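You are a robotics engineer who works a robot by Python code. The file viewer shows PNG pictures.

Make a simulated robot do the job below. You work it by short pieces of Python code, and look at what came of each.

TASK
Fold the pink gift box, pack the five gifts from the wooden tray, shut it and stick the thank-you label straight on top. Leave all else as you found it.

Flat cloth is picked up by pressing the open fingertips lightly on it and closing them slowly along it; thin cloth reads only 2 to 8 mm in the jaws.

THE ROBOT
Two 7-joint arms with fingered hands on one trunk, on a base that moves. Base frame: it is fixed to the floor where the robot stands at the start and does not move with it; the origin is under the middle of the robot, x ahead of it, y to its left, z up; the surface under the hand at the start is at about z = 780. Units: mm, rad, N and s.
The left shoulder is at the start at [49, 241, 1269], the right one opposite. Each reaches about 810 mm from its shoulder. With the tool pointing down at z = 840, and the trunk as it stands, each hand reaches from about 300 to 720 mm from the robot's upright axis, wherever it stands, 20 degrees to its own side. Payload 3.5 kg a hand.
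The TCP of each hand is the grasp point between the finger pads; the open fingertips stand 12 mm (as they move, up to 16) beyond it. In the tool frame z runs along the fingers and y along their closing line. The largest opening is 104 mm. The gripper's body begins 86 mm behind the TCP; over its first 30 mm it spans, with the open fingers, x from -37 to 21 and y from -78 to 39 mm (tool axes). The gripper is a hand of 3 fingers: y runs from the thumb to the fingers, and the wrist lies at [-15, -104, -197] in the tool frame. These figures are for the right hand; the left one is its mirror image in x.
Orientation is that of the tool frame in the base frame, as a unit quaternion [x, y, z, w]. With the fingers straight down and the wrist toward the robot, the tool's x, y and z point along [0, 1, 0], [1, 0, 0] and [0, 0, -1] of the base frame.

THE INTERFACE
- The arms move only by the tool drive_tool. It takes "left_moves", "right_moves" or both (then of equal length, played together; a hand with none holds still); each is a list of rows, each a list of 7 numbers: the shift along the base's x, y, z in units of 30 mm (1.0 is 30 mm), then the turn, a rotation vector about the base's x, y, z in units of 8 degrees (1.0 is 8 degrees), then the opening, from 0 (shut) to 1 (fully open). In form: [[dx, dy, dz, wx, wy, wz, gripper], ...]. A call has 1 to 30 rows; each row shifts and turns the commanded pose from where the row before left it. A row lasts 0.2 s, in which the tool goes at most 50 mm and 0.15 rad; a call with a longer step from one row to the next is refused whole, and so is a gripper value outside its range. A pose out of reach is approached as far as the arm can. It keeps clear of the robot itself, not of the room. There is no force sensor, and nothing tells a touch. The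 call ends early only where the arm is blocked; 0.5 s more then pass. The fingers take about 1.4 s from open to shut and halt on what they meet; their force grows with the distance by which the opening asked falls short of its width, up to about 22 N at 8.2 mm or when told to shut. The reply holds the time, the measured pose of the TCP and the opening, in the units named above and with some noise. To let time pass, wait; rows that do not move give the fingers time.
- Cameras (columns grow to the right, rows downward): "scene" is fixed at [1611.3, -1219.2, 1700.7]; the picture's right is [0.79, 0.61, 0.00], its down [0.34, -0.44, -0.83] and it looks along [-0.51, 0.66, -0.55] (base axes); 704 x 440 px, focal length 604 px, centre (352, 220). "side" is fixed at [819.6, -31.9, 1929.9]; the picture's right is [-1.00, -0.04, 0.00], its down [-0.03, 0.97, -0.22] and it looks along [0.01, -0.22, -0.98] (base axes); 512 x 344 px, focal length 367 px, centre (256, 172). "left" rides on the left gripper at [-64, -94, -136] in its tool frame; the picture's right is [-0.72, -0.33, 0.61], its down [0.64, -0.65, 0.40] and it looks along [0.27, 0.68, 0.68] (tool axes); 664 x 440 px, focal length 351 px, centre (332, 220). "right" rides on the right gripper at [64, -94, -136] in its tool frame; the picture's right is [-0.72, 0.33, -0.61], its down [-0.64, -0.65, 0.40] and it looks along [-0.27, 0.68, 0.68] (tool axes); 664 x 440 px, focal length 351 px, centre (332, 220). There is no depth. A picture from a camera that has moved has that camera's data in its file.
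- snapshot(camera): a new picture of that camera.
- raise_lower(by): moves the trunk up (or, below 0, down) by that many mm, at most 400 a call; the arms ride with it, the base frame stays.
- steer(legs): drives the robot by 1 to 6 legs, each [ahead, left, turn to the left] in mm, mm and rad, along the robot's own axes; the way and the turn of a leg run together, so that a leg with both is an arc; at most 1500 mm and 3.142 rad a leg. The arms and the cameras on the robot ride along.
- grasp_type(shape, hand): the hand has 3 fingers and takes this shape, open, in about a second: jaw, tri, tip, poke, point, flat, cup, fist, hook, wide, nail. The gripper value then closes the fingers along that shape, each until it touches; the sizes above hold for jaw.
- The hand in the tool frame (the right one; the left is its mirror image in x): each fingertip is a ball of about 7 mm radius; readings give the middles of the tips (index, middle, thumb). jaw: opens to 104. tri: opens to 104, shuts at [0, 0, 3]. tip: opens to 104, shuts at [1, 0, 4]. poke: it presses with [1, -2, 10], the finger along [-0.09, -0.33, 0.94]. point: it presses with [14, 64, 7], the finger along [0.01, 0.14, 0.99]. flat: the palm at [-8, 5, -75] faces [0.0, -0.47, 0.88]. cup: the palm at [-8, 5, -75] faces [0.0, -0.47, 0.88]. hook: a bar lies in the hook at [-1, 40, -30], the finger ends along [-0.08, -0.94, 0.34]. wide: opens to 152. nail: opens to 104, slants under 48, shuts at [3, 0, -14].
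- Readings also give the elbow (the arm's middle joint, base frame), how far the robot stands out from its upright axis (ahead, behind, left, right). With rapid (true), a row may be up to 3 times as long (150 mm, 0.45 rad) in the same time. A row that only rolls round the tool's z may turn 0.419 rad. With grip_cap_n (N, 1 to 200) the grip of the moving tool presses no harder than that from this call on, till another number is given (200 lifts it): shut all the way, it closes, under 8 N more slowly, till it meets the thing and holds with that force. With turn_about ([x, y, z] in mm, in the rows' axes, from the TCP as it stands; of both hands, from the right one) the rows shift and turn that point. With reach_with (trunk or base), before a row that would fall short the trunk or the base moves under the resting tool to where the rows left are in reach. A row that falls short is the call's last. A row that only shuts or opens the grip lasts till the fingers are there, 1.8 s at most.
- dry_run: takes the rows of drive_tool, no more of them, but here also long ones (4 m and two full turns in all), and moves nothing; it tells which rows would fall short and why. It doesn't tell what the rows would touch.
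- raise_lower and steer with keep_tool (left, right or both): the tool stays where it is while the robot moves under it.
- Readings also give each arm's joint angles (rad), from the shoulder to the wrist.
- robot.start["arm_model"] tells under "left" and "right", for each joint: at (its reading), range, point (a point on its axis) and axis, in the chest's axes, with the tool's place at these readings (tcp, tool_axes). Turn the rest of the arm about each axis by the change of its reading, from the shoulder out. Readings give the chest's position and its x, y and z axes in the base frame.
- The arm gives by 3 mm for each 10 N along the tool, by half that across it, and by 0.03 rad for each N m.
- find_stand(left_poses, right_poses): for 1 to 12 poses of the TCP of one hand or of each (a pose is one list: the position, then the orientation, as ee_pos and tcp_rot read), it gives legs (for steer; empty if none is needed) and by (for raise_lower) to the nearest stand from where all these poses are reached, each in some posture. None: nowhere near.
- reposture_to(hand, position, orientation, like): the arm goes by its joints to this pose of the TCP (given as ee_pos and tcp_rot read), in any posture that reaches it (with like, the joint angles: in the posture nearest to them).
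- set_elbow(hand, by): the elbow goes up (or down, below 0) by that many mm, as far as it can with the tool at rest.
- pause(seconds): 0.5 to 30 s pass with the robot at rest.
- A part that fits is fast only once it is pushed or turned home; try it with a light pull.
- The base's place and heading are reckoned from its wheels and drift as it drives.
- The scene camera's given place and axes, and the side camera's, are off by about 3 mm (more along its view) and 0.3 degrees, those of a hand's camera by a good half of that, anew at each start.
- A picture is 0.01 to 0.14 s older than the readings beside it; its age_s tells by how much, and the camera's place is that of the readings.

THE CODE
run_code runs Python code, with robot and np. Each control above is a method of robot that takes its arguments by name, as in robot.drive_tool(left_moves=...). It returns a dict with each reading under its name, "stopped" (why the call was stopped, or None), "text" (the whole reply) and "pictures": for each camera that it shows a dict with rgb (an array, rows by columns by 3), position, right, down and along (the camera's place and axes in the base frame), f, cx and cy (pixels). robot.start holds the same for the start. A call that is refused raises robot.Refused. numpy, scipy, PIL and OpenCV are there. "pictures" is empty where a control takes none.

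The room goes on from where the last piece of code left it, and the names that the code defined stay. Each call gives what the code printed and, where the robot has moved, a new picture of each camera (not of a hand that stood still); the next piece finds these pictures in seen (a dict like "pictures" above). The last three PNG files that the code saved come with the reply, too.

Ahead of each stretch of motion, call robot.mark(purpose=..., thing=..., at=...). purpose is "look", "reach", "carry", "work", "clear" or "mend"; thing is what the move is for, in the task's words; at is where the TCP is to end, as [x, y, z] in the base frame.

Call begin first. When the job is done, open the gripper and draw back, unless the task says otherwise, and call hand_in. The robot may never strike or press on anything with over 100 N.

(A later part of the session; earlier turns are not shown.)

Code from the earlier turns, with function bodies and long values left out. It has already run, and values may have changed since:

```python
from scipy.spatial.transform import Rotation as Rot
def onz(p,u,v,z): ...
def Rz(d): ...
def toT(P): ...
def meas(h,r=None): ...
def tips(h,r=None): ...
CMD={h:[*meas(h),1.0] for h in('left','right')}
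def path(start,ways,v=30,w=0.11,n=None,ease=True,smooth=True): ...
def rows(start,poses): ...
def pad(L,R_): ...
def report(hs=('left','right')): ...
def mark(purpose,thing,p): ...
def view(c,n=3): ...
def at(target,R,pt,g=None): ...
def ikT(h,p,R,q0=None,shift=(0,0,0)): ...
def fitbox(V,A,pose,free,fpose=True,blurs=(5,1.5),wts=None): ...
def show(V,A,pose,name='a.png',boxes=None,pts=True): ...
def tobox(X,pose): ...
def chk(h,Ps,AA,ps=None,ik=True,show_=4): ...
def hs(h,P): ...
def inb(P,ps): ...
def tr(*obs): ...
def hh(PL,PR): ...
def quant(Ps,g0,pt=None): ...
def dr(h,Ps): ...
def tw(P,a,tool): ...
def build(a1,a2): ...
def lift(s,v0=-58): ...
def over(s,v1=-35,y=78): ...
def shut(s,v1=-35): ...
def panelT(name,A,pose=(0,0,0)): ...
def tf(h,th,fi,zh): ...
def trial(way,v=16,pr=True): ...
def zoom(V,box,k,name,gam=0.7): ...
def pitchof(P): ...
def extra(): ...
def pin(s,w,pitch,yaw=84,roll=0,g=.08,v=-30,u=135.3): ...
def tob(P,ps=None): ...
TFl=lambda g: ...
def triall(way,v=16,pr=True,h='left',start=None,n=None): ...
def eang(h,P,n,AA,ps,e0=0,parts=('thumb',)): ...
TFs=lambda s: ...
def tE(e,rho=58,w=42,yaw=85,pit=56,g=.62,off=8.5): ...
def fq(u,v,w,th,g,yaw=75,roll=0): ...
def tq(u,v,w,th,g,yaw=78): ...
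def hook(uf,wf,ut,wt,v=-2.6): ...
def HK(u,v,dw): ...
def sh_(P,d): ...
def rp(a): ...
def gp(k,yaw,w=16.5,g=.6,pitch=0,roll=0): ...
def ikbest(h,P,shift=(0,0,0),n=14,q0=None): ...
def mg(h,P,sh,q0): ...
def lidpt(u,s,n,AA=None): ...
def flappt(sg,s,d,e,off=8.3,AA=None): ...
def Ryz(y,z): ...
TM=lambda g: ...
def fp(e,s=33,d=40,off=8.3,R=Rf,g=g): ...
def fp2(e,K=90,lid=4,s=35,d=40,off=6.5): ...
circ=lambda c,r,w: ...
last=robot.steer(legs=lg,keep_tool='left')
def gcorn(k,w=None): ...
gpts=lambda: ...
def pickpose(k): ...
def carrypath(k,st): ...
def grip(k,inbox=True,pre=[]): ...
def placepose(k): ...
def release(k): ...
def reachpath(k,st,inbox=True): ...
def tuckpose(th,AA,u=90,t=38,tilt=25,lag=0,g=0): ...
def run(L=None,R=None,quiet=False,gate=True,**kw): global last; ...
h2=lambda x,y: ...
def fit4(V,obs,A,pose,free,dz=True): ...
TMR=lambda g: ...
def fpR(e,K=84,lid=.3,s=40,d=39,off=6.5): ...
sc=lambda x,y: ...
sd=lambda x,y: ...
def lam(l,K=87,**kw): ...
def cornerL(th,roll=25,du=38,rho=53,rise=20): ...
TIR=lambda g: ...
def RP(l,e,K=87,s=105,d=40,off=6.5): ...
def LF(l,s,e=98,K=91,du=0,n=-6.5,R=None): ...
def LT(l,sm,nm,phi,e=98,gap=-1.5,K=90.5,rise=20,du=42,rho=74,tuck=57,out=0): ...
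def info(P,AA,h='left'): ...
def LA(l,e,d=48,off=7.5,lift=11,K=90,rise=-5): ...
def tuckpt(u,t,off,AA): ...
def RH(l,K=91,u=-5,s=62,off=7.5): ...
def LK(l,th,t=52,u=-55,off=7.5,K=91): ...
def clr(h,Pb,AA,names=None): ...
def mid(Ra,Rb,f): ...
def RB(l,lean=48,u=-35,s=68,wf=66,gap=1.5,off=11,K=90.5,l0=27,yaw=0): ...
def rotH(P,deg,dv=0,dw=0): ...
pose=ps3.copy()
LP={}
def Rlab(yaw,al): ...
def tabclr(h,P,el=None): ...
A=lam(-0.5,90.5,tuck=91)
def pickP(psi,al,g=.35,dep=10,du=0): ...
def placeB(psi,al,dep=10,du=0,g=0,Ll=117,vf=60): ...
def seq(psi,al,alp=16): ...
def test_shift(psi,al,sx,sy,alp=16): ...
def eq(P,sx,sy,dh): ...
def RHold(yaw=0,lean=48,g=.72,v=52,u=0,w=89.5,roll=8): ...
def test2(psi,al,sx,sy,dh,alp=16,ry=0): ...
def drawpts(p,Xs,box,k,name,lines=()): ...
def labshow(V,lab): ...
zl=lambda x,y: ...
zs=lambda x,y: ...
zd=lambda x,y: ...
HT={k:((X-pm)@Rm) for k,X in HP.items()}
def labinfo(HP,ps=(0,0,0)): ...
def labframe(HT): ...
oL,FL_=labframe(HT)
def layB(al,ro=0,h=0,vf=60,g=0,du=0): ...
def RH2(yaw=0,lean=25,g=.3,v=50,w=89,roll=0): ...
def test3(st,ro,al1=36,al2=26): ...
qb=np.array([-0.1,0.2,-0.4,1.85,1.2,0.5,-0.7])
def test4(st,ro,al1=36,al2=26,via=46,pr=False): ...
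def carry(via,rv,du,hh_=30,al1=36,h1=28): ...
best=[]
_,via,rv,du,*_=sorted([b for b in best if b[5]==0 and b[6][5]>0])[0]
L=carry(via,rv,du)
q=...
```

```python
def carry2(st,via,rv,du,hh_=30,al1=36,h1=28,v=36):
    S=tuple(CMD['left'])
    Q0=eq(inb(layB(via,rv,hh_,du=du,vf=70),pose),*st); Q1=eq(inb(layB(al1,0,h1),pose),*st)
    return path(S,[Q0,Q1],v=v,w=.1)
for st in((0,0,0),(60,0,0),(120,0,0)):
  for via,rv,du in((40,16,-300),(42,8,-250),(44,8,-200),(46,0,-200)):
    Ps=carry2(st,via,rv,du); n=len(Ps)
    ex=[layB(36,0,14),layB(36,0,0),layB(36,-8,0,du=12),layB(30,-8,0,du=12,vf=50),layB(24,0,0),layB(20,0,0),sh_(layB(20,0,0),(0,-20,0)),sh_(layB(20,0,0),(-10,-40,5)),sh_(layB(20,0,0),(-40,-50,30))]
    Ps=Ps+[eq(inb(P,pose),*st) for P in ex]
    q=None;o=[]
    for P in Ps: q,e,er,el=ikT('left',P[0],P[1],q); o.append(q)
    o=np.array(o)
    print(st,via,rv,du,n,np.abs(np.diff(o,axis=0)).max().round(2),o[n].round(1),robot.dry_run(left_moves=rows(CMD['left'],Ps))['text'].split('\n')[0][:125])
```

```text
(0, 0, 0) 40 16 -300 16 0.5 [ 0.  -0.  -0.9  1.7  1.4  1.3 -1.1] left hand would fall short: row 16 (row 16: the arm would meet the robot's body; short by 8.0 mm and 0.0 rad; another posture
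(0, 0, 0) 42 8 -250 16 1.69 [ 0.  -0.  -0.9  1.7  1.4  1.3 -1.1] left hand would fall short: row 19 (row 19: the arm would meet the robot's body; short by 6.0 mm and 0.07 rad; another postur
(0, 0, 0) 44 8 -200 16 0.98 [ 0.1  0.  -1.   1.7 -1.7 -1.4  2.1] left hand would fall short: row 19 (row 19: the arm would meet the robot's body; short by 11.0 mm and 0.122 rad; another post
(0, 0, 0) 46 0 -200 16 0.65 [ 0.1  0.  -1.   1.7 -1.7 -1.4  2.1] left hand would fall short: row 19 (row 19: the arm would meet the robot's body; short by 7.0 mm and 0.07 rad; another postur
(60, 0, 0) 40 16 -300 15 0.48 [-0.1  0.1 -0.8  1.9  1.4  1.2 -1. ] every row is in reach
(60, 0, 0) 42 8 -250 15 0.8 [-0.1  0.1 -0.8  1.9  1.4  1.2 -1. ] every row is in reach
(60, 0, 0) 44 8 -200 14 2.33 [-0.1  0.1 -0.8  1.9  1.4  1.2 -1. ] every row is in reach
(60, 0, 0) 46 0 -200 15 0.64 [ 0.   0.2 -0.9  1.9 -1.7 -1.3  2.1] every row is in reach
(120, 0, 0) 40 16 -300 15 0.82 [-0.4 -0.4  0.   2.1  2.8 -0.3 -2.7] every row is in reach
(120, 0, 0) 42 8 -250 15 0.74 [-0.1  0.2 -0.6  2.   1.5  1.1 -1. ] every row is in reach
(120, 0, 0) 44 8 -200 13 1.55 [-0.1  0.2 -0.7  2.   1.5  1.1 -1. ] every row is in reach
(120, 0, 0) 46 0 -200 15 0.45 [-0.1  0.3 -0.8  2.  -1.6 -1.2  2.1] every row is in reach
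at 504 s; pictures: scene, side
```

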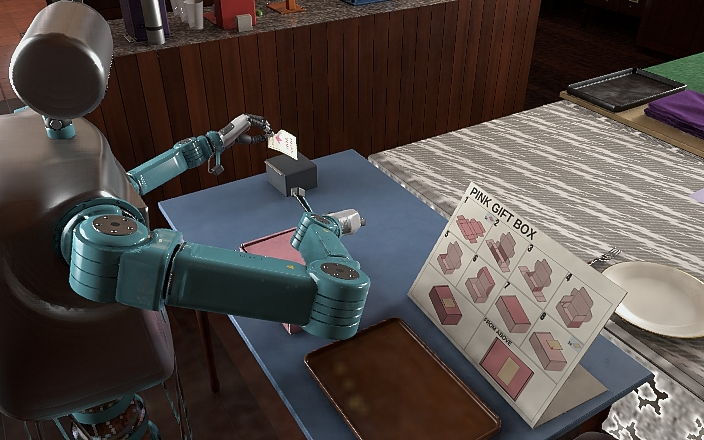

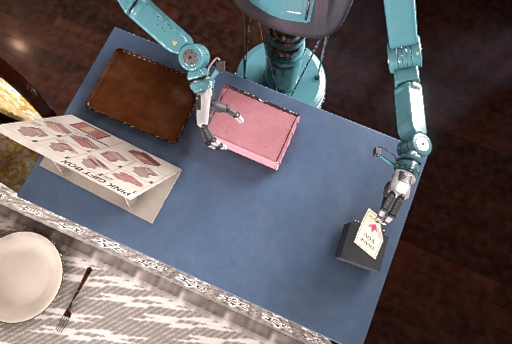

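```python
b0=np.array(last['robot x, y, heading'],float)
mark('carry','thank-you label',CMD['left'][0]+[100,0,0])
last=robot.steer(legs=[[0,-100,0]])
b1=np.array(last['robot x, y, heading'],float); print(b0,b1,last['stopped'])
a0=toT([b0[0],b0[1],780]); a1=toT([b1[0],b1[1],780]); dh=np.degrees(b1[2]-b0[2]); a0[2]=a1[2]=0
for h in('left','right'):
    P=CMD[h]; CMD[h]=[Rz(dh)@(P[0]-a0)+a1,Rz(dh)@P[1],P[2]]
AX=a1[:2]; print(AX,dh); report()
V={c:view(c,3) for c in ('scene','side','left','right')}
zoom(V['left'],(300,225,530,395),6,'z1.png',gam=.6)
drawpts(V['right'],[],(0,0,664,440),2,'r.png',[[LP[k] for k in('blkFL','blkFR','blkBR','blkBL','blkFL')],[LP[k] for k in('blkFR','botFR','botBR')]])
A3,ps3=fitbox({c:V[c] for c in('scene','side')},A,pose,[],fpose=True)
show({c:V[c] for c in('scene','side')},A,ps3,boxes={'scene':(130,70,450,390),'side':(170,10,420,260)})
```

```text
[ 733.9 -879.6    1.2] [ 828.7 -917.2    1.2] None
[ 281.19 -490.63] -0.057295779513088736
left p [-201.7  118.7  185.5] err [ 1.9 -0.5 -0.3] rot [-0.1  0.2  0.3] w 0.1 q [ 0.3   0.5   0.28  1.31  2.3  -0.43 -1.84]
   tips [[-194.4, 123.3, 189.8], [-212.0, 125.0, 186.8], [-201.5, 119.0, 179.5]] tool [[-7.2, 6.0, 2.5], [10.5, 3.7, 4.8], [-0.3, -5.3, 2.9]] elb [-113. -359.  186.]
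right p [254.2  53.9 173.6] err [ 1.  -1.3 -0.9] rot [-0.4 -0.4 -0.4] w 72.6 q [ 1.38  0.58 -1.72  1.8   0.21 -0.61  2.49]
   tips [[254.5, 98.6, 173.8], [263.4, 96.0, 159.3], [244.8, 9.3, 175.3]] tool [[6.3, 44.1, 4.1], [-10.9, 43.8, 4.5], [0.2, -45.6, 2.4]] elb [ 662. -171.  354.]
pose [127.9 -22.9  -0.6] {'K': 90.5, 'lid': 90.0, 'F': 84.5, 'tuck': 91.0, 'eFL': 90.0, 'eFR': 90.0, 'eKR': 90.0, 'eKL': 90.0, 'dL': 88.0, 'dR': 88.0, 'SR': 90.0, 'tl': 0.0, 'rR': 85.0, 'IR': 95.0, 'SL': 90.0, 'tr': 0.0, 'rL': 85.0, 'IL': 95.0}
at 506 s; pictures: scene, right, left, side, z1.png, r.png, a.png
```

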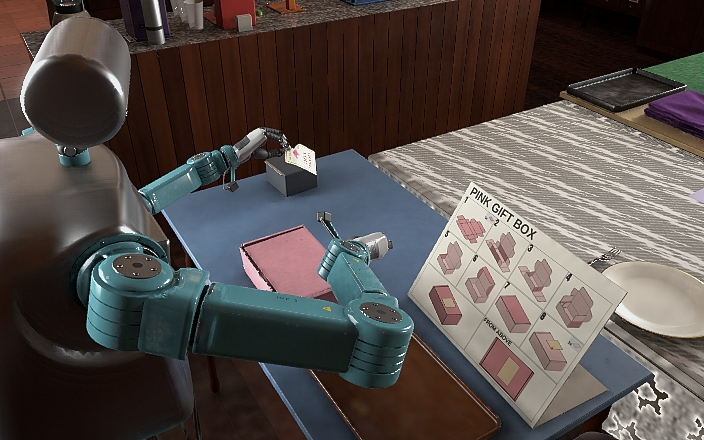

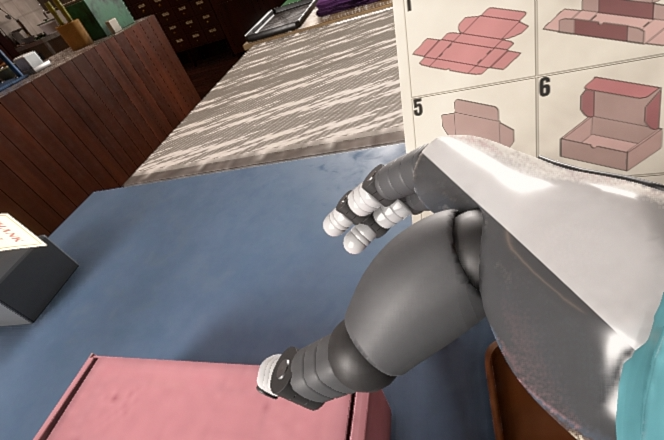

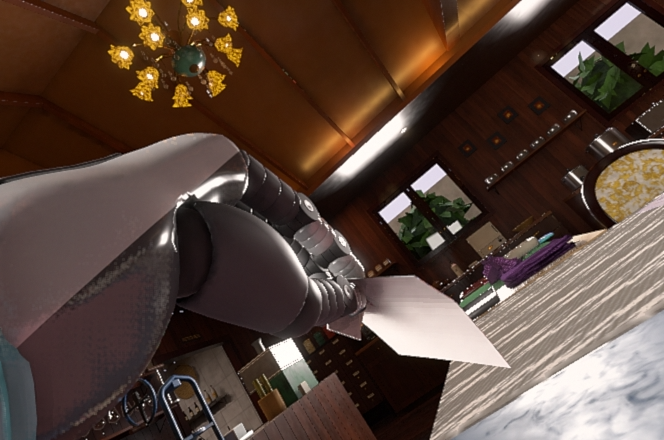

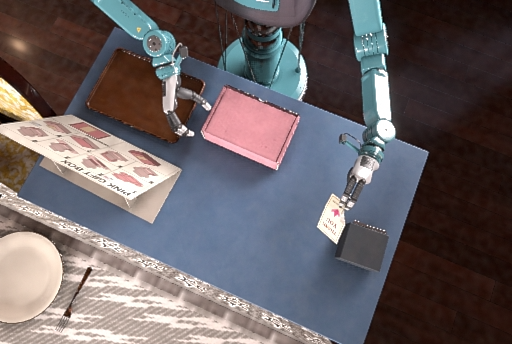

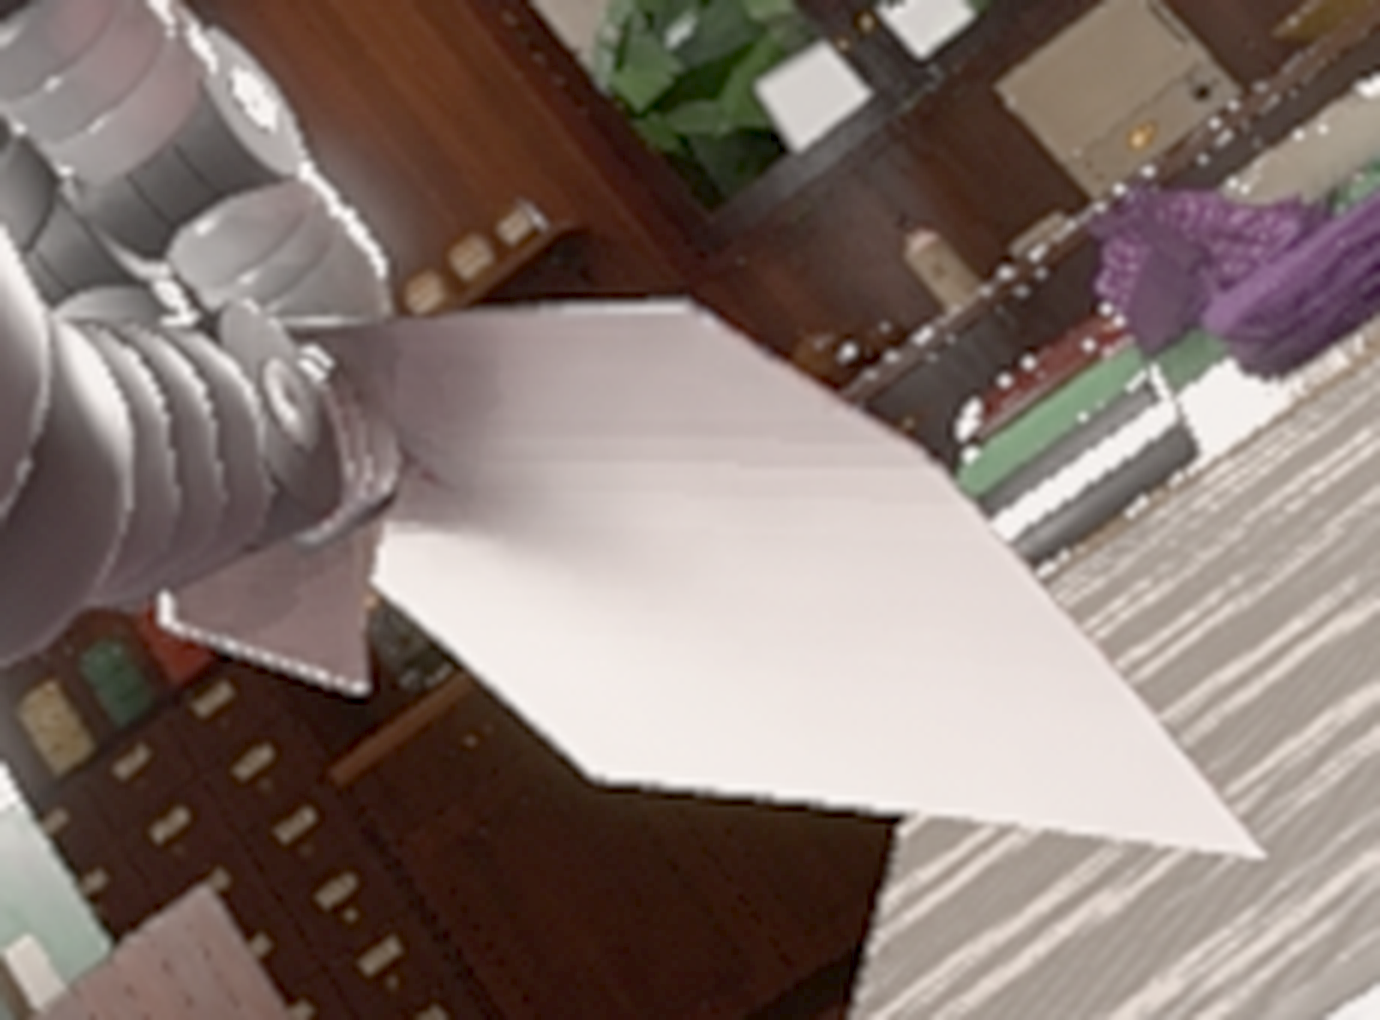

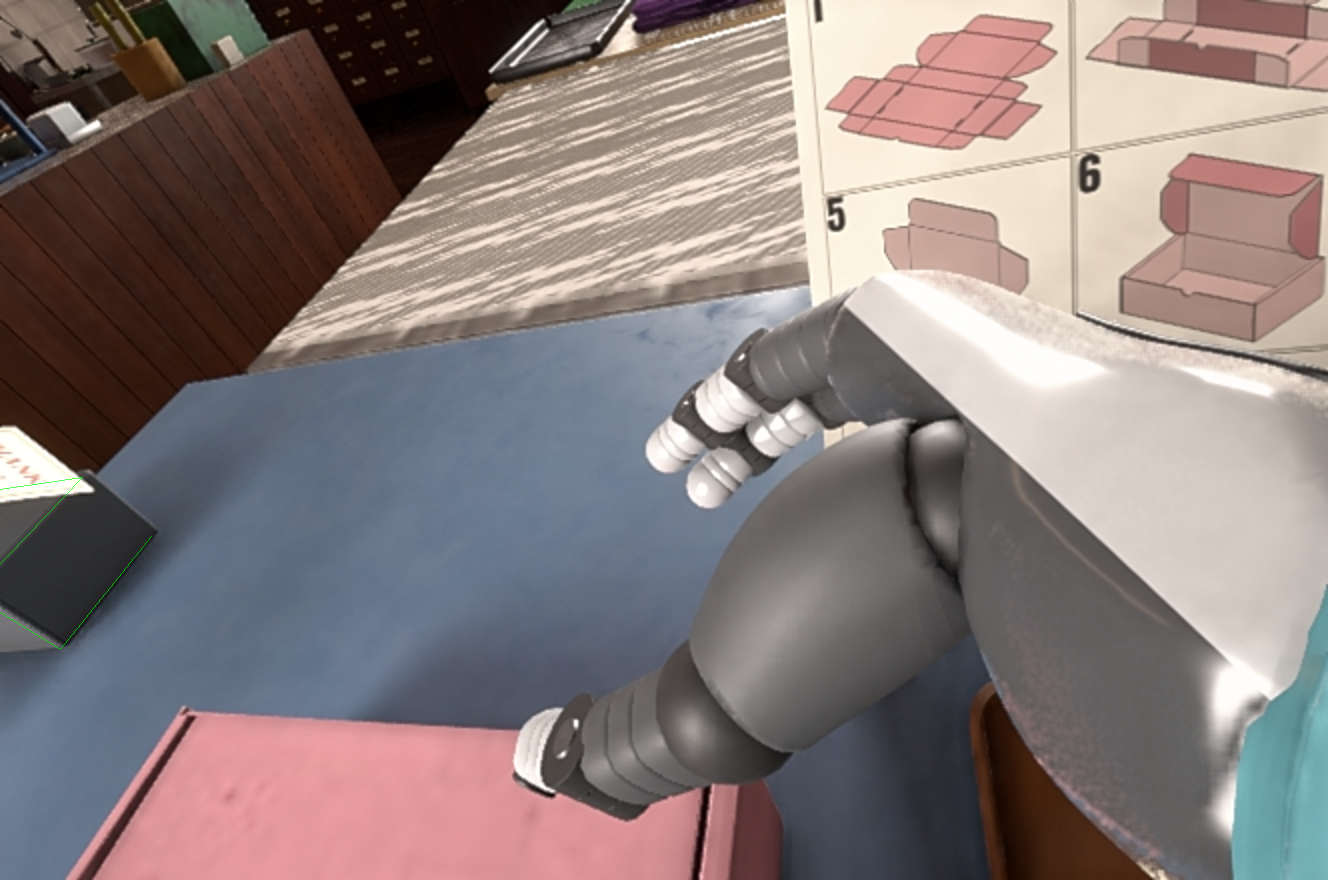

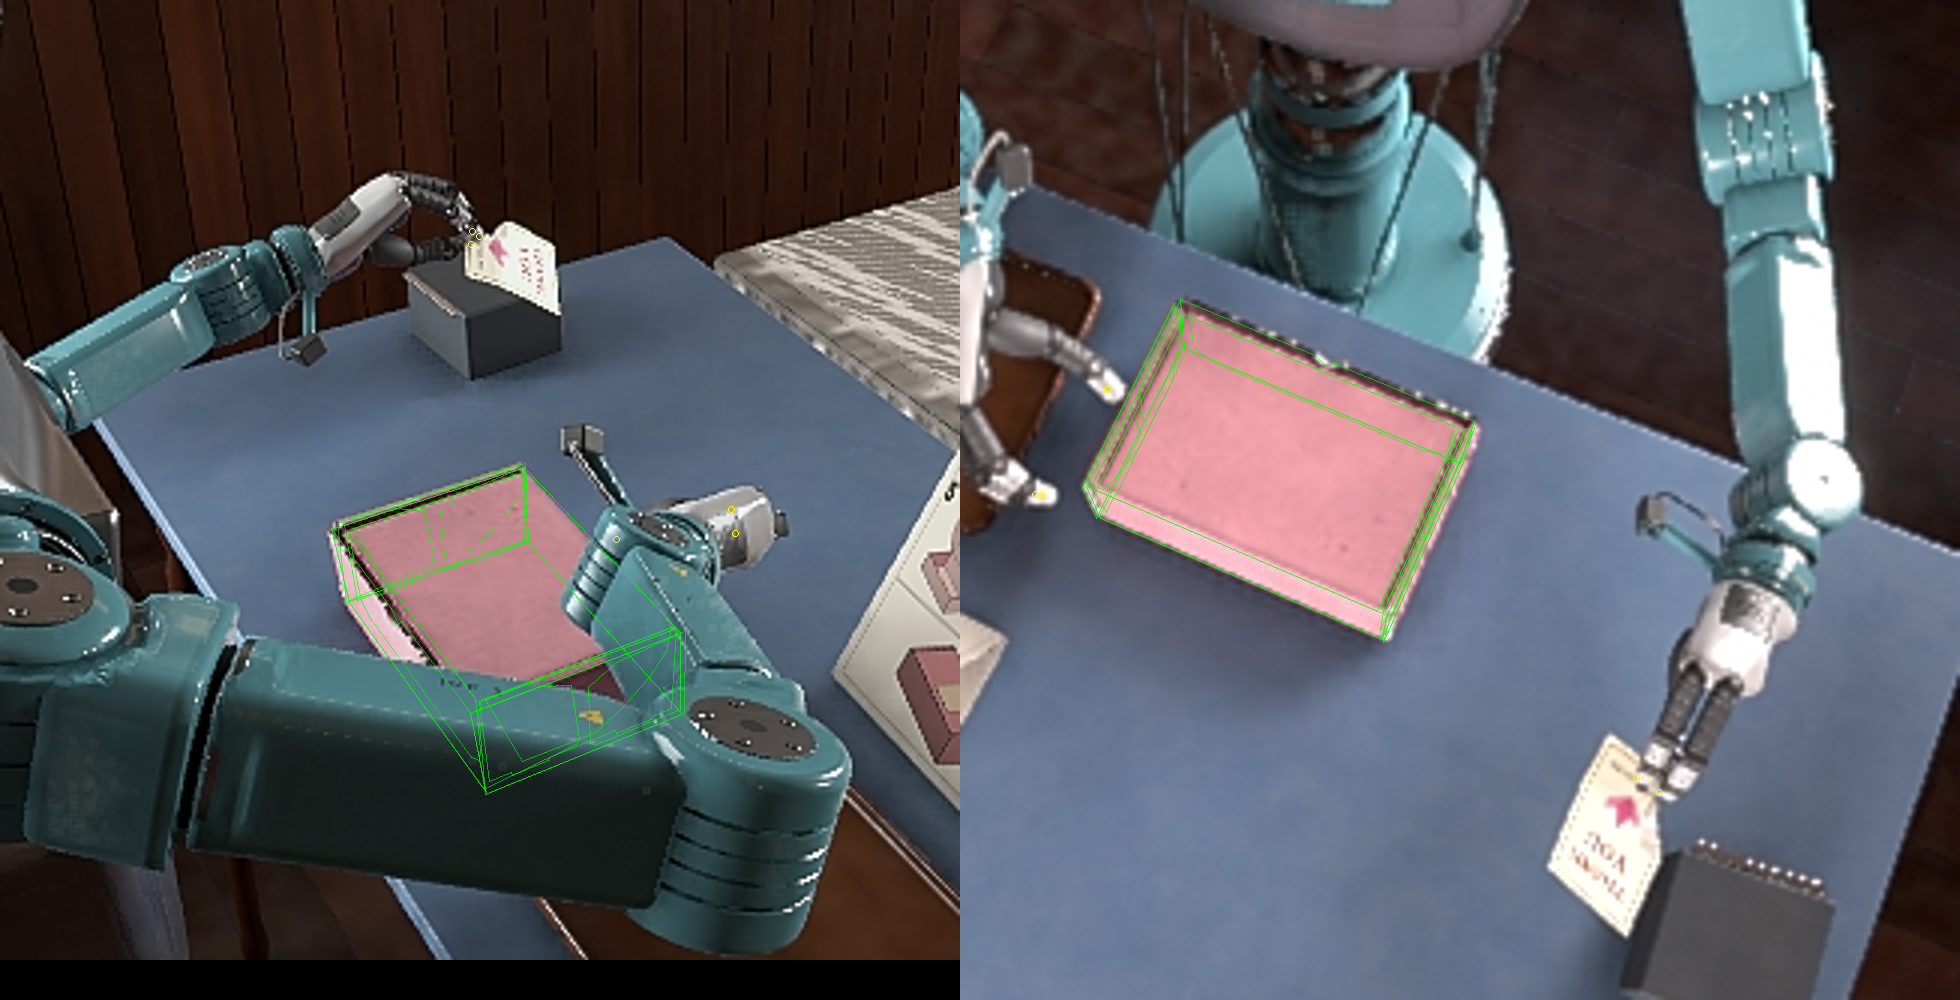

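```python
pose=np.array([127.9,-23.4,-0.9])
best=[]
for via in (40,42,44,47):
  for rv in (0,8,16):
    for du in (-150,-200,-250):
        Ps=carry(via,rv,du,hh_=34,h1=32); q=None; o=[]; E=[]
        for P in Ps: q,e,er,el=ikT('left',P[0],P[1],q); o.append(q); E.append(e)
        o=np.array([last['left_joint angles']]+o); best.append((round(float(np.abs(np.diff(o,axis=0)).max()),2),via,rv,du,len(Ps),round(max(E)),o[-1].round(1).tolist()))
good=sorted([b for b in best if b[5]==0 and abs(b[6][5])>0.8])
ex=[layB(36,0,14),layB(36,0,0),layB(36,-8,0,du=12),layB(30,-8,0,du=12,vf=50),layB(24,0,0),layB(20,0,0),sh_(layB(20,0,0),(0,-20,0)),sh_(layB(20,0,0),(-10,-40,5)),sh_(layB(20,0,0),(-40,-50,30))]
for b in good[:8]:
    Ps=carry(*b[1:4],hh_=34,h1=32); print(b,dr('left',Ps+[inb(P,pose) for P in ex])[:110])
```

```text
(0.54, 40, 16, -250, 14, 0, [-0.1, 0.2, -0.7, 2.0, 1.5, 1.1, -1.1]) every row is in reach
(0.54, 40, 16, -200, 13, 0, [-0.1, 0.2, -0.7, 2.0, 1.5, 1.1, -1.1]) every row is in reach
(0.55, 47, 0, -250, 16, 0, [-0.0, 0.3, -0.8, 2.0, -1.6, -1.2, 2.1]) every row is in reach
(0.55, 47, 0, -200, 15, 0, [-0.0, 0.3, -0.8, 2.0, -1.6, -1.2, 2.1]) every row is in reach
(0.56, 44, 0, -200, 15, 0, [-0.0, 0.3, -0.8, 2.0, -1.6, -1.2, 2.1]) every row is in reach
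(0.58, 40, 16, -150, 13, 0, [-0.1, 0.2, -0.7, 2.0, 1.5, 1.1, -1.1]) every row is in reach
(0.59, 47, 8, -200, 13, 0, [-0.0, 0.3, -0.8, 2.0, -1.6, -1.2, 2.1]) every row is in reach
(0.59, 47, 8, -150, 13, 0, [-0.0, 0.3, -0.8, 2.0, -1.6, -1.2, 2.1]) every row is in reach
at 506 s; pictures: scene, side
```

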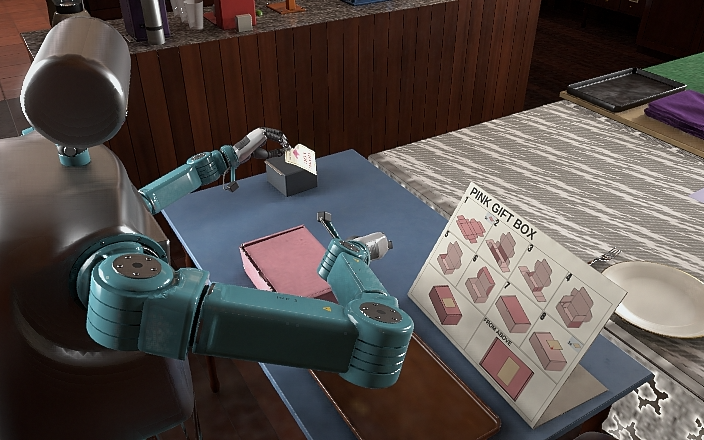

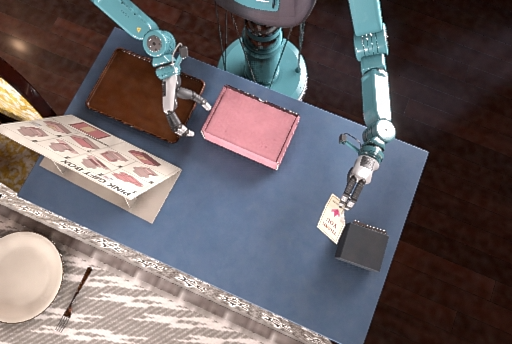

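```python
L=carry(41,16,-220,hh_=42,h1=38)
q=None
for P in L: q,e,er,el=ikT('left',P[0],P[1],q)
print(q.round(2),min(hh(P,tuple(CMD['right']))[0] for P in L))
mark('carry','thank-you label',L[-1][0])
ok=run(L=L)
V={c:view(c,3) for c in ('scene','side','left','right')}
zoom(V['left'],(300,225,540,440),5,'z1.png',gam=.7)
zoom(V['scene'],(235,195,345,300),10,'z2.png',gam=1.2)
zoom(V['side'],(195,75,305,175),11,'z3.png',gam=1.3)
```

```text
[-0.11  0.17 -0.69  2.04  1.47  1.1  -1.1 ] 112
left p [129.5 -49.4 179.9] err [4.1 0.8 0.6] rot [-0.   0.3  0.1] w 0.1 q [-0.09  0.18 -0.71  2.04  1.48  1.13 -1.12]
   tips [[131.4, -43.6, 187.5], [118.6, -46.7, 175.1], [132.8, -48.0, 175.0]] tool [[-7.2, 6.0, 2.5], [10.5, 3.7, 4.8], [-0.3, -5.3, 2.9]] elb [   5. -475.  137.]
at 509 s; pictures: scene, left, side, z1.png, z2.png, z3.png
```

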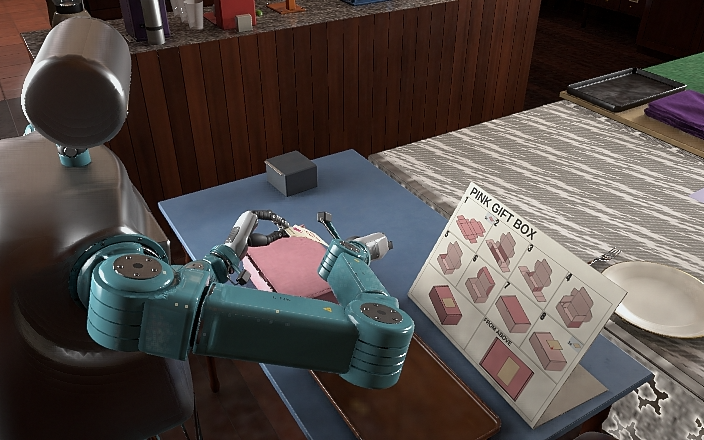

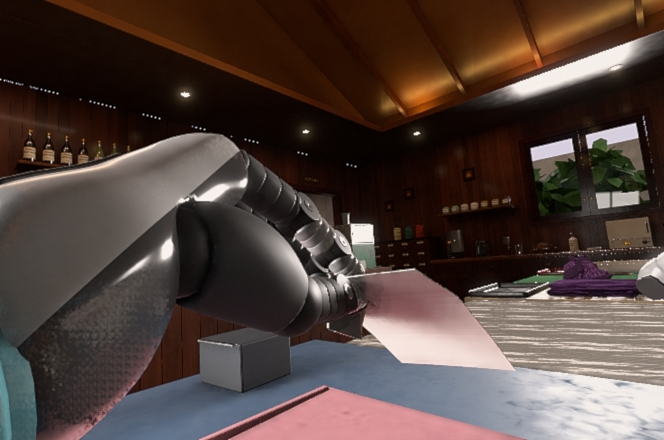

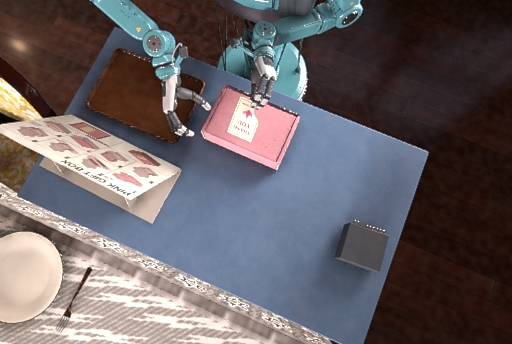

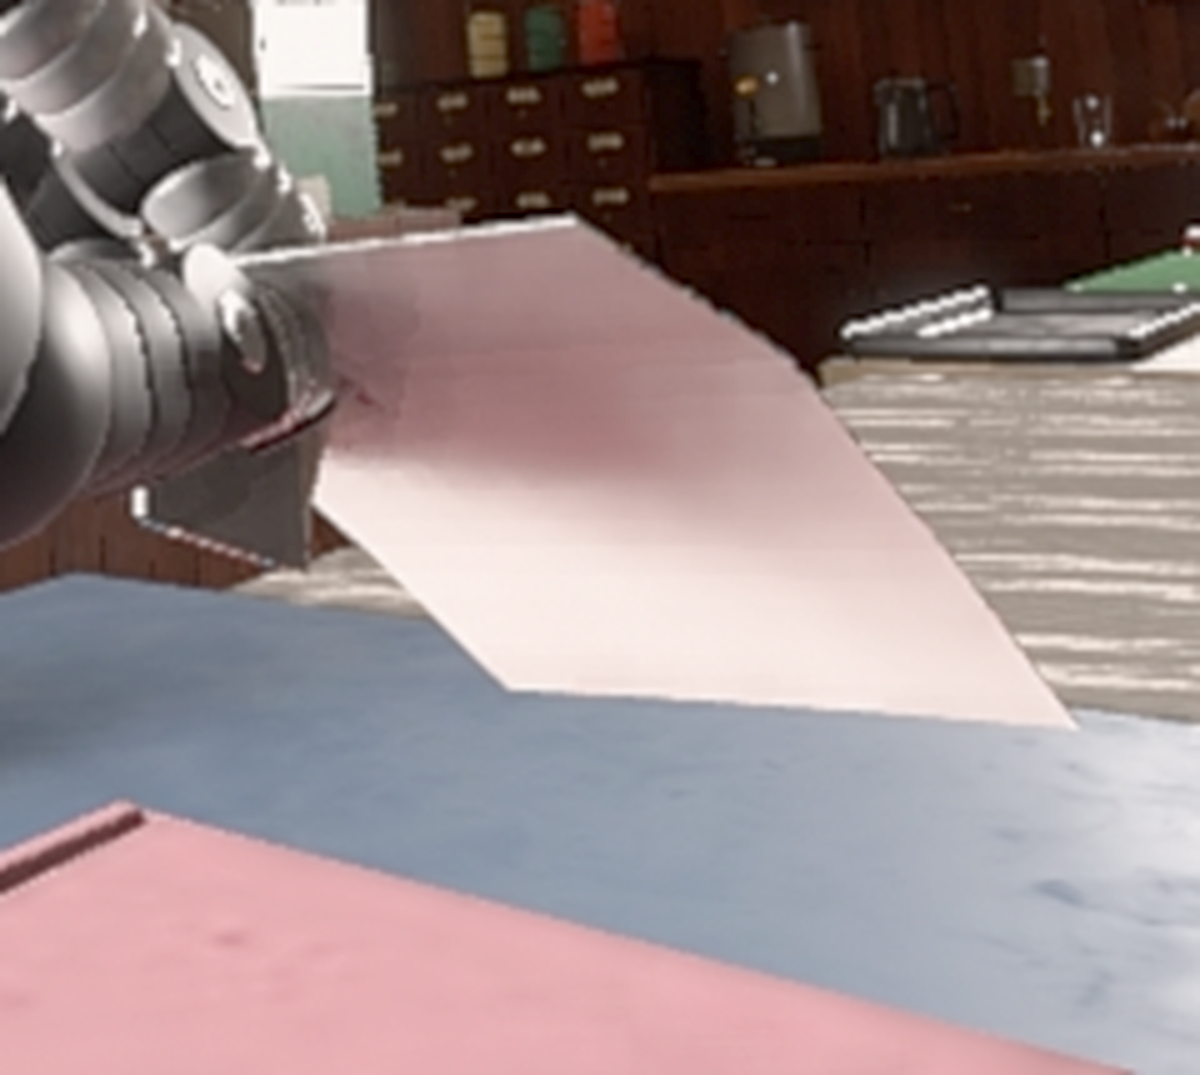

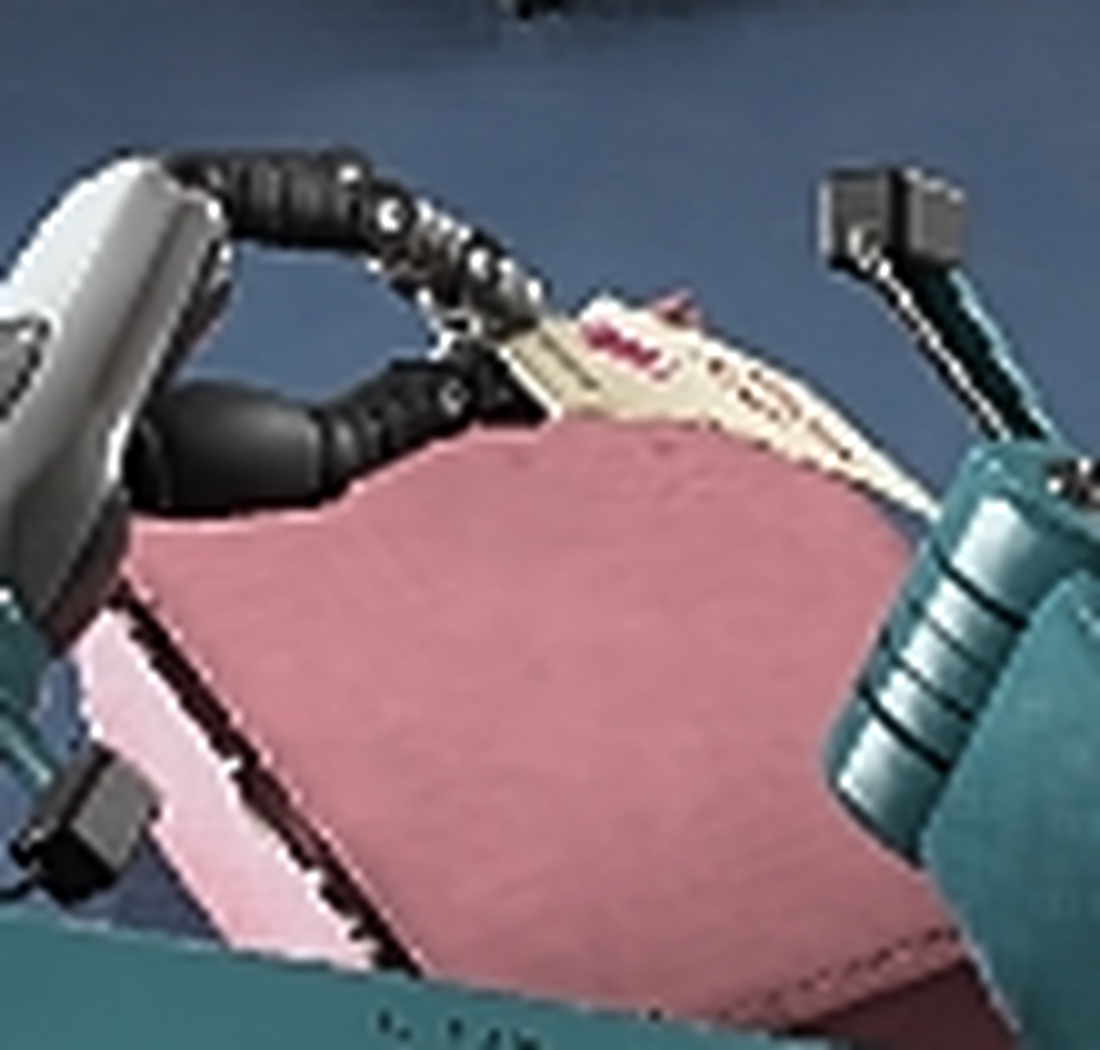

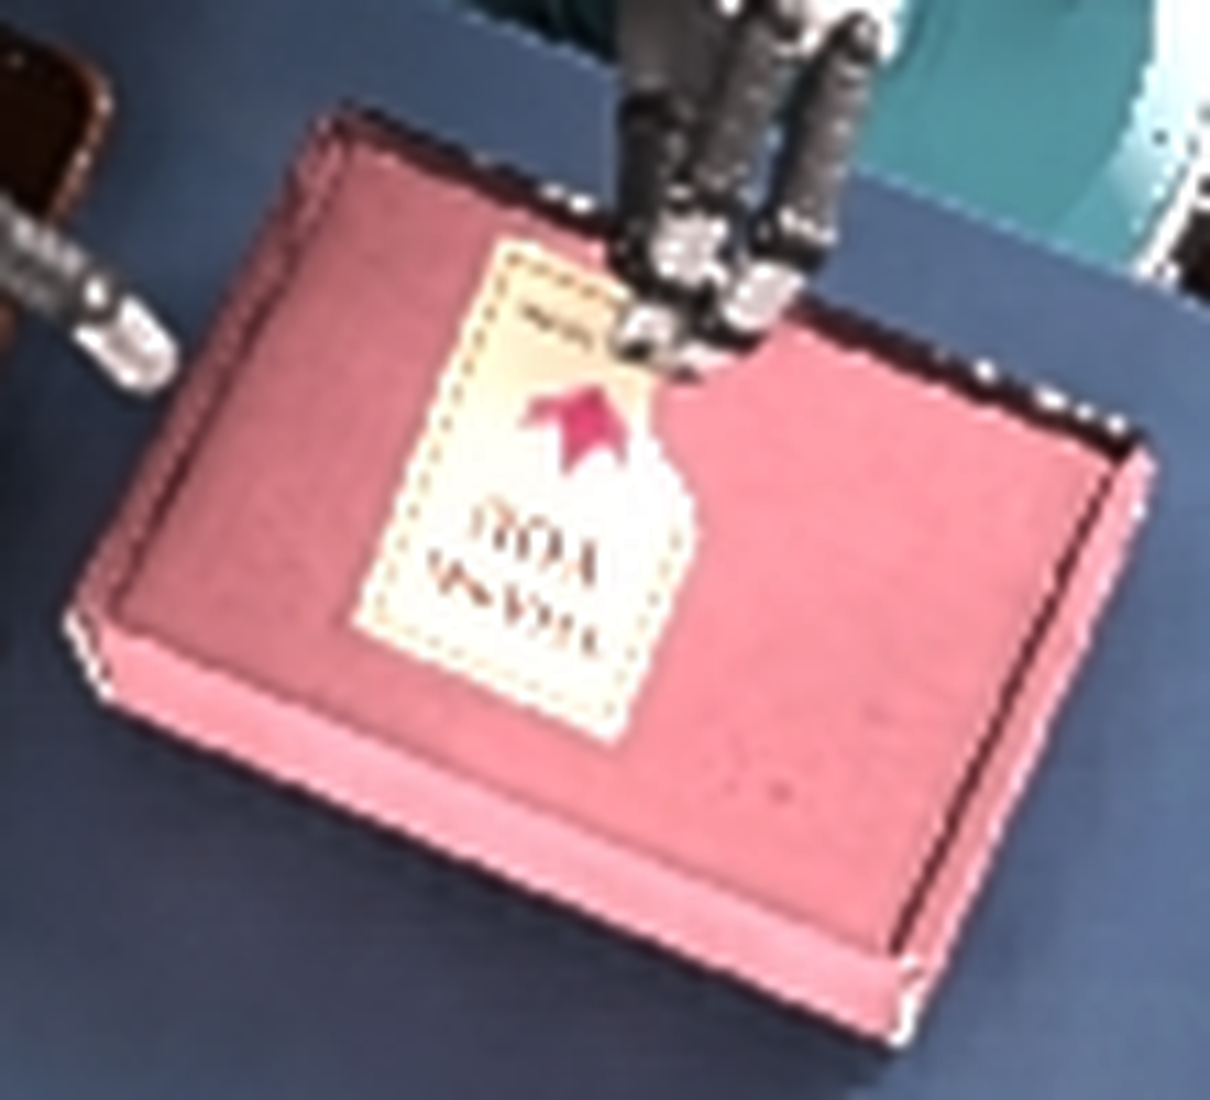

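```python
zl=lambda x,y:(300+x/5,225+y/5); zs=lambda x,y:(235+x/10,195+y/10); zd=lambda x,y:(195+x/11,75+y/11)
HP={}
for k,a,c in(('FR',(575,216),(500,235)),('BR',(1078,728),(352,622)),('BL',(507,690),(615,748)),('kink',(314,500),(700,530))):
    X,e=tr((V['left'],zl(*a)),(V['side'],zd(*c))); HP[k]=X; print(k,X.round(1),e)
print('FR scene',tr((V['scene'],zs(555,420)),(V['side'],zd(500,235))))
print('lid corners from side',[tobox(onz(V['side'],*zd(*p),80),pose).round(1) for p in((115,622),(893,955),(1112,455),(350,140))])
print('left cam lid corner',tobox(onz(V['left'],*zl(148,815),80),pose).round(1),tobox(onz(V['left'],*zl(1135,1075),80),pose).round(1))
labinfo(HP,pose)
print(tobox(meas('left')[0],pose).round(1), [tobox(t,pose).round(1) for t in tips('left')])
drawpts(V['right'],list(HP.values()),(0,0,664,440),2,'r.png')
```

```text
FR [169.1 -53.  189.2] [0.1, 1.2]
BR [175.4  38.7 124.7] [0.1, 1.8]
BL [ 97.3  41.4 117.9] [0.1, 1.4]
kink [101.9  -6.7 153.7] [0.6, 9.5]
FR scene (array([168.59, -55.36, 185.63]), [0.6, 0.4])
lid corners from side [array([114.5,  77.2,  80. ]), array([-121.3,   75.8,   80. ]), array([-119.6,  -82.2,   80. ]), array([116.5, -80.7,  80. ])]
left cam lid corner [-121.4   78.7   80. ] [42.9 78.7 80. ]
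{'FR': [41.6, -28.9, 189.2], 'BR': [46.5, 62.9, 124.7], 'BL': [-31.7, 64.4, 117.9], 'kink': [-26.3, 16.3, 153.7]}
far edge len 78.4 yaw -1.1 roll 5.0
BR 112.3 yaw -3.0 pitch -35.1
BL 60.1 yaw 6.4 pitch -36.5
[  2.  -26.  179.9] [array([  3.8, -20.2, 187.5]), array([ -8.9, -23.4, 175.1]), array([  5.3, -24.5, 175. ])]
at 509 s; pictures: r.png
```

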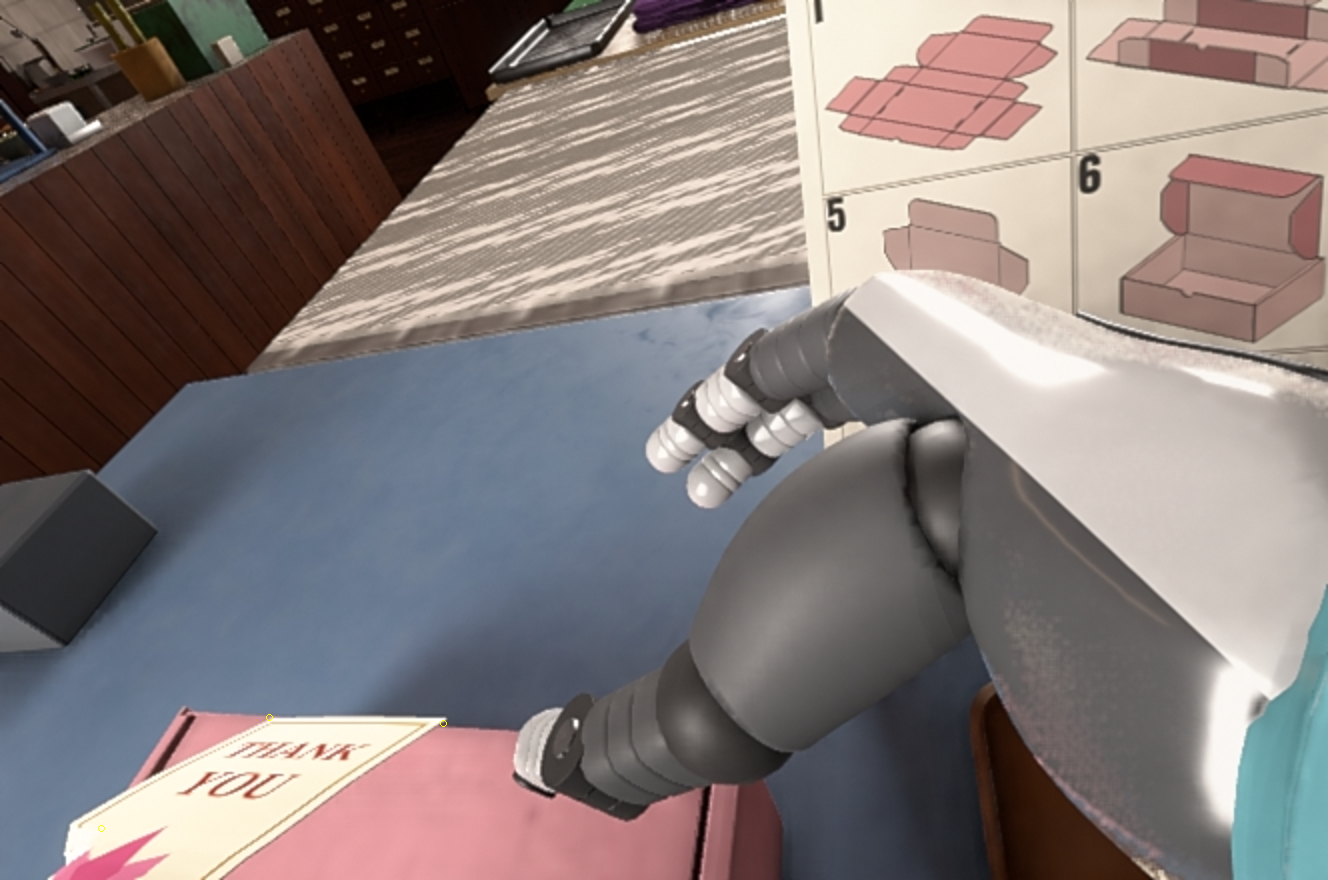

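```python
pose=np.array([125.4,-25.3,-0.6]); WL=80.0
H={k:tobox(X,pose) for k,X in HP.items()}; H['FR'][2]-=1.8; H['FR'][1]-=1
ex=H['BR']-H['BL']; ex/=np.linalg.norm(ex); ey=H['BR']-H['FR']; ey/=np.linalg.norm(ey); print('skew',np.degrees(ex@ey))
ex2=ex-ey*(ex@ey)*.5; ex2/=np.linalg.norm(ex2)
ax=np.cross(ex2,[1,0,0]); M=Rot.from_rotvec(ax/np.linalg.norm(ax)*np.arccos(ex2[0])).as_matrix(); print(np.degrees(Rot.from_matrix(M).as_rotvec()).round(1))
c0=(H['BR']+H['BL'])/2; Pb=tob(tuple(CMD['left']))
tgt=np.array([0,58.0,WL+8]); P1=(tgt+M@(Pb[0]-c0),M@Pb[1],0.0); print(c0.round(1),Pb[0].round(1),P1[0].round(1))
def RD(v,h=0,g=.36,lean=14,u=0,yaw=6.8):
    z=np.array([0,np.sin(np.radians(lean)),-np.cos(np.radians(lean))]); y=np.array([-1.,0,0]); R_=Rz(yaw)@np.c_[np.cross(y,z),y,z]
    return at((u,v,WL+8+h),R_,[3,0,3.5],g)
for yaw in(6.8,-6.8):
    P=RD(48,yaw=yaw); print(yaw,[(P[0]+P[1]@np.array(t)).round(1) for t in([6,25.7,4],[-11,25.7,4],[0,-26.4,3])])
```

```text
skew -1.2253179076627225
[0.  4.6 0.9]
[ 10.2  65.5 121.3] [  0.2 -24.9 179.3] [ -3.9 -32.5 146.6]
6.8 [array([-25.2,  42.2,  86.8]), array([-27.1,  58.6,  90.9]), array([25.9, 53.9, 89.2])]
-6.8 [array([-25.8,  48.3,  86.8]), array([-23.9,  64.7,  90.9]), array([26.5, 47.6, 89.2])]
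at 509 s; pictures: none, as the robot has not moved
```

```python
def RD(v,h=0,g=.36,lean=8,u=0,yaw=-6.8):
    z=np.array([0,np.sin(np.radians(lean)),-np.cos(np.radians(lean))]); y=np.array([-1.,0,0]); R_=Rz(yaw)@np.c_[np.cross(y,z),y,z]
    return at((u,v,WL+7.8+h),R_,[3,0,3.5],g)
Hv=RD(56,h=42)
SR=tob(tuple(CMD['right']))
way=[(np.array([70.,80,165]),mid(SR[1],Hv[1],.6),.36),Hv]
R=triall(way,v=16,h='right')
L=path(tuple(CMD['left']),[inb(P1,pose)],n=8)
Lp,Rp,n=pad(L,R); print([hh(a,b)[0] for a,b in zip(Lp,Rp)])
def labcl(P,Hc):
    G=np.array([(Hc['BL']*(1-a)+Hc['BR']*a)*(1-b)+((Hc['FR']+Hc['BL']-Hc['BR'])*(1-a)+Hc['FR']*a)*b+[0,5,7]*np.array(4*b*(1-b)) for a in np.linspace(0,1,7) for b in np.linspace(0,1,10)])
    k,C,r=hs('right',tob(P)); return round((np.linalg.norm(C[:,None]-G[None],axis=2)-r[:,None]).min())
H1={k:tgt+M@(X-c0) for k,X in H.items()}
print([labcl(P,H if i<4 else H1) for i,P in enumerate(R)])
print(dr('right',R+[inb(RD(48),pose),inb(RD(0,10),pose),inb(RD(-45),pose)]),dr('left',L))
```

```text
18 [(0, -1.2, 0.5, 1.8), (0, -1.1, 0.8, 1.2), (0, -1.1, 1.0, 0.7), (0, -1.2, 1.1, 0.3), (0, -1.2, 1.2, -0.0), (0, -1.3, 1.3, -0.3)] (0, -1.3, 1.3, -0.5)
    every row is in reach
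[113, 116, 116, 118, 119, 119, 118, 117, 115, 112, 110, 106, 99, 92, 85, 76, 66, 54]
[65, 65, 64, 62, 80, 78, 75, 72, 69, 65, 61, 57, 51, 44, 37, 30, 24, 19]
every row is in reach every row is in reach
at 509 s; pictures: scene, side
```

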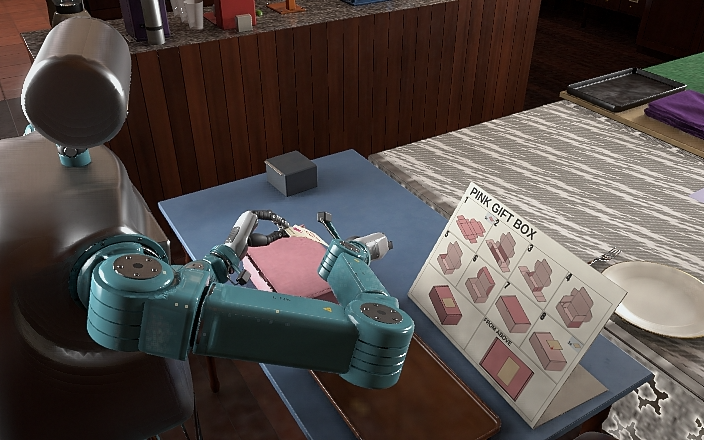

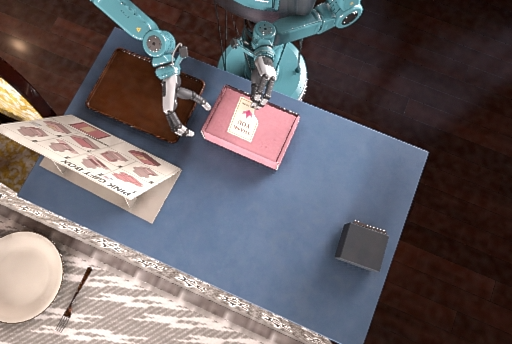

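```python
Hv=RD(62,h=55,u=85)
R=triall([Hv],v=16,h='right')
print([labcl(P,H1) for P in R])
L=path(tuple(CMD['left']),[inb(P1,pose)],n=8)
mark('carry','thank-you label',L[-1][0])
ok=run(L=L,R=R)
V={c:view(c,3) for c in ('scene','side','left','right')}
TG=[inb((np.array([u,v,WL]),np.eye(3),0),pose)[0] for u,v in((-39,-58),(39,-58),(39,58),(-39,58),(-39,-58))]
LID=[inb((np.array([u,v,WL]),np.eye(3),0),pose)[0] for u,v in((-117.5,-79.5),(117.5,-79.5),(117.5,79.5),(-117.5,79.5),(-117.5,-79.5))]
drawpts(V['left'],[],(300,225,540,440),5,'z1.png',[TG,LID])
drawpts(V['right'],tips('right'),(0,0,664,440),2,'z2.png',[TG,LID])
drawpts(V['side'],[],(195,75,305,175),11,'z3.png',[TG,LID])
```

```text
18 [(0, -1.2, 0.5, 1.8), (0, -1.1, 0.8, 1.2), (0, -1.1, 1.0, 0.7), (0, -1.1, 1.1, 0.3), (0, -1.1, 1.2, -0.0), (0, -1.2, 1.3, -0.3)] (0, -1.3, 1.3, -0.5)
    every row is in reach
[85, 84, 84, 84, 84, 85, 85, 85, 84, 79, 73, 67, 62, 57, 52, 47, 42, 37]
left p [123.1 -56.4 146. ] err [ 1.9  1.4 -0.6] rot [-0.   0.2 -0.1] w 0.1 q [-0.07  0.24 -0.78  1.93  1.43  1.22 -1.03]
   tips [[124.7, -49.5, 152.2], [111.5, -54.5, 142.2], [126.4, -54.5, 142.0]] tool [[-6.2, 5.8, 4.0], [11.0, 3.8, 4.1], [-1.3, -4.5, 2.9]] elb [ -13. -466.  140.]
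right p [212.1  37.8 147.3] err [ 0.7 -0.4  0.6] rot [ 0.6 -0.2 -0.4] w 38.1 q [ 2.04 -0.08 -2.52  1.33 -0.    0.27  1.88]
   tips [[187.0, 36.3, 142.4], [187.0, 53.1, 144.7], [236.9, 34.9, 145.0]] tool [[5.6, 24.7, 4.1], [-11.2, 26.9, 4.3], [-0.1, -25.0, 2.4]] elb [ 476. -138.  521.]
at 514 s; pictures: scene, right, left, side, z1.png, z2.png, z3.png
```

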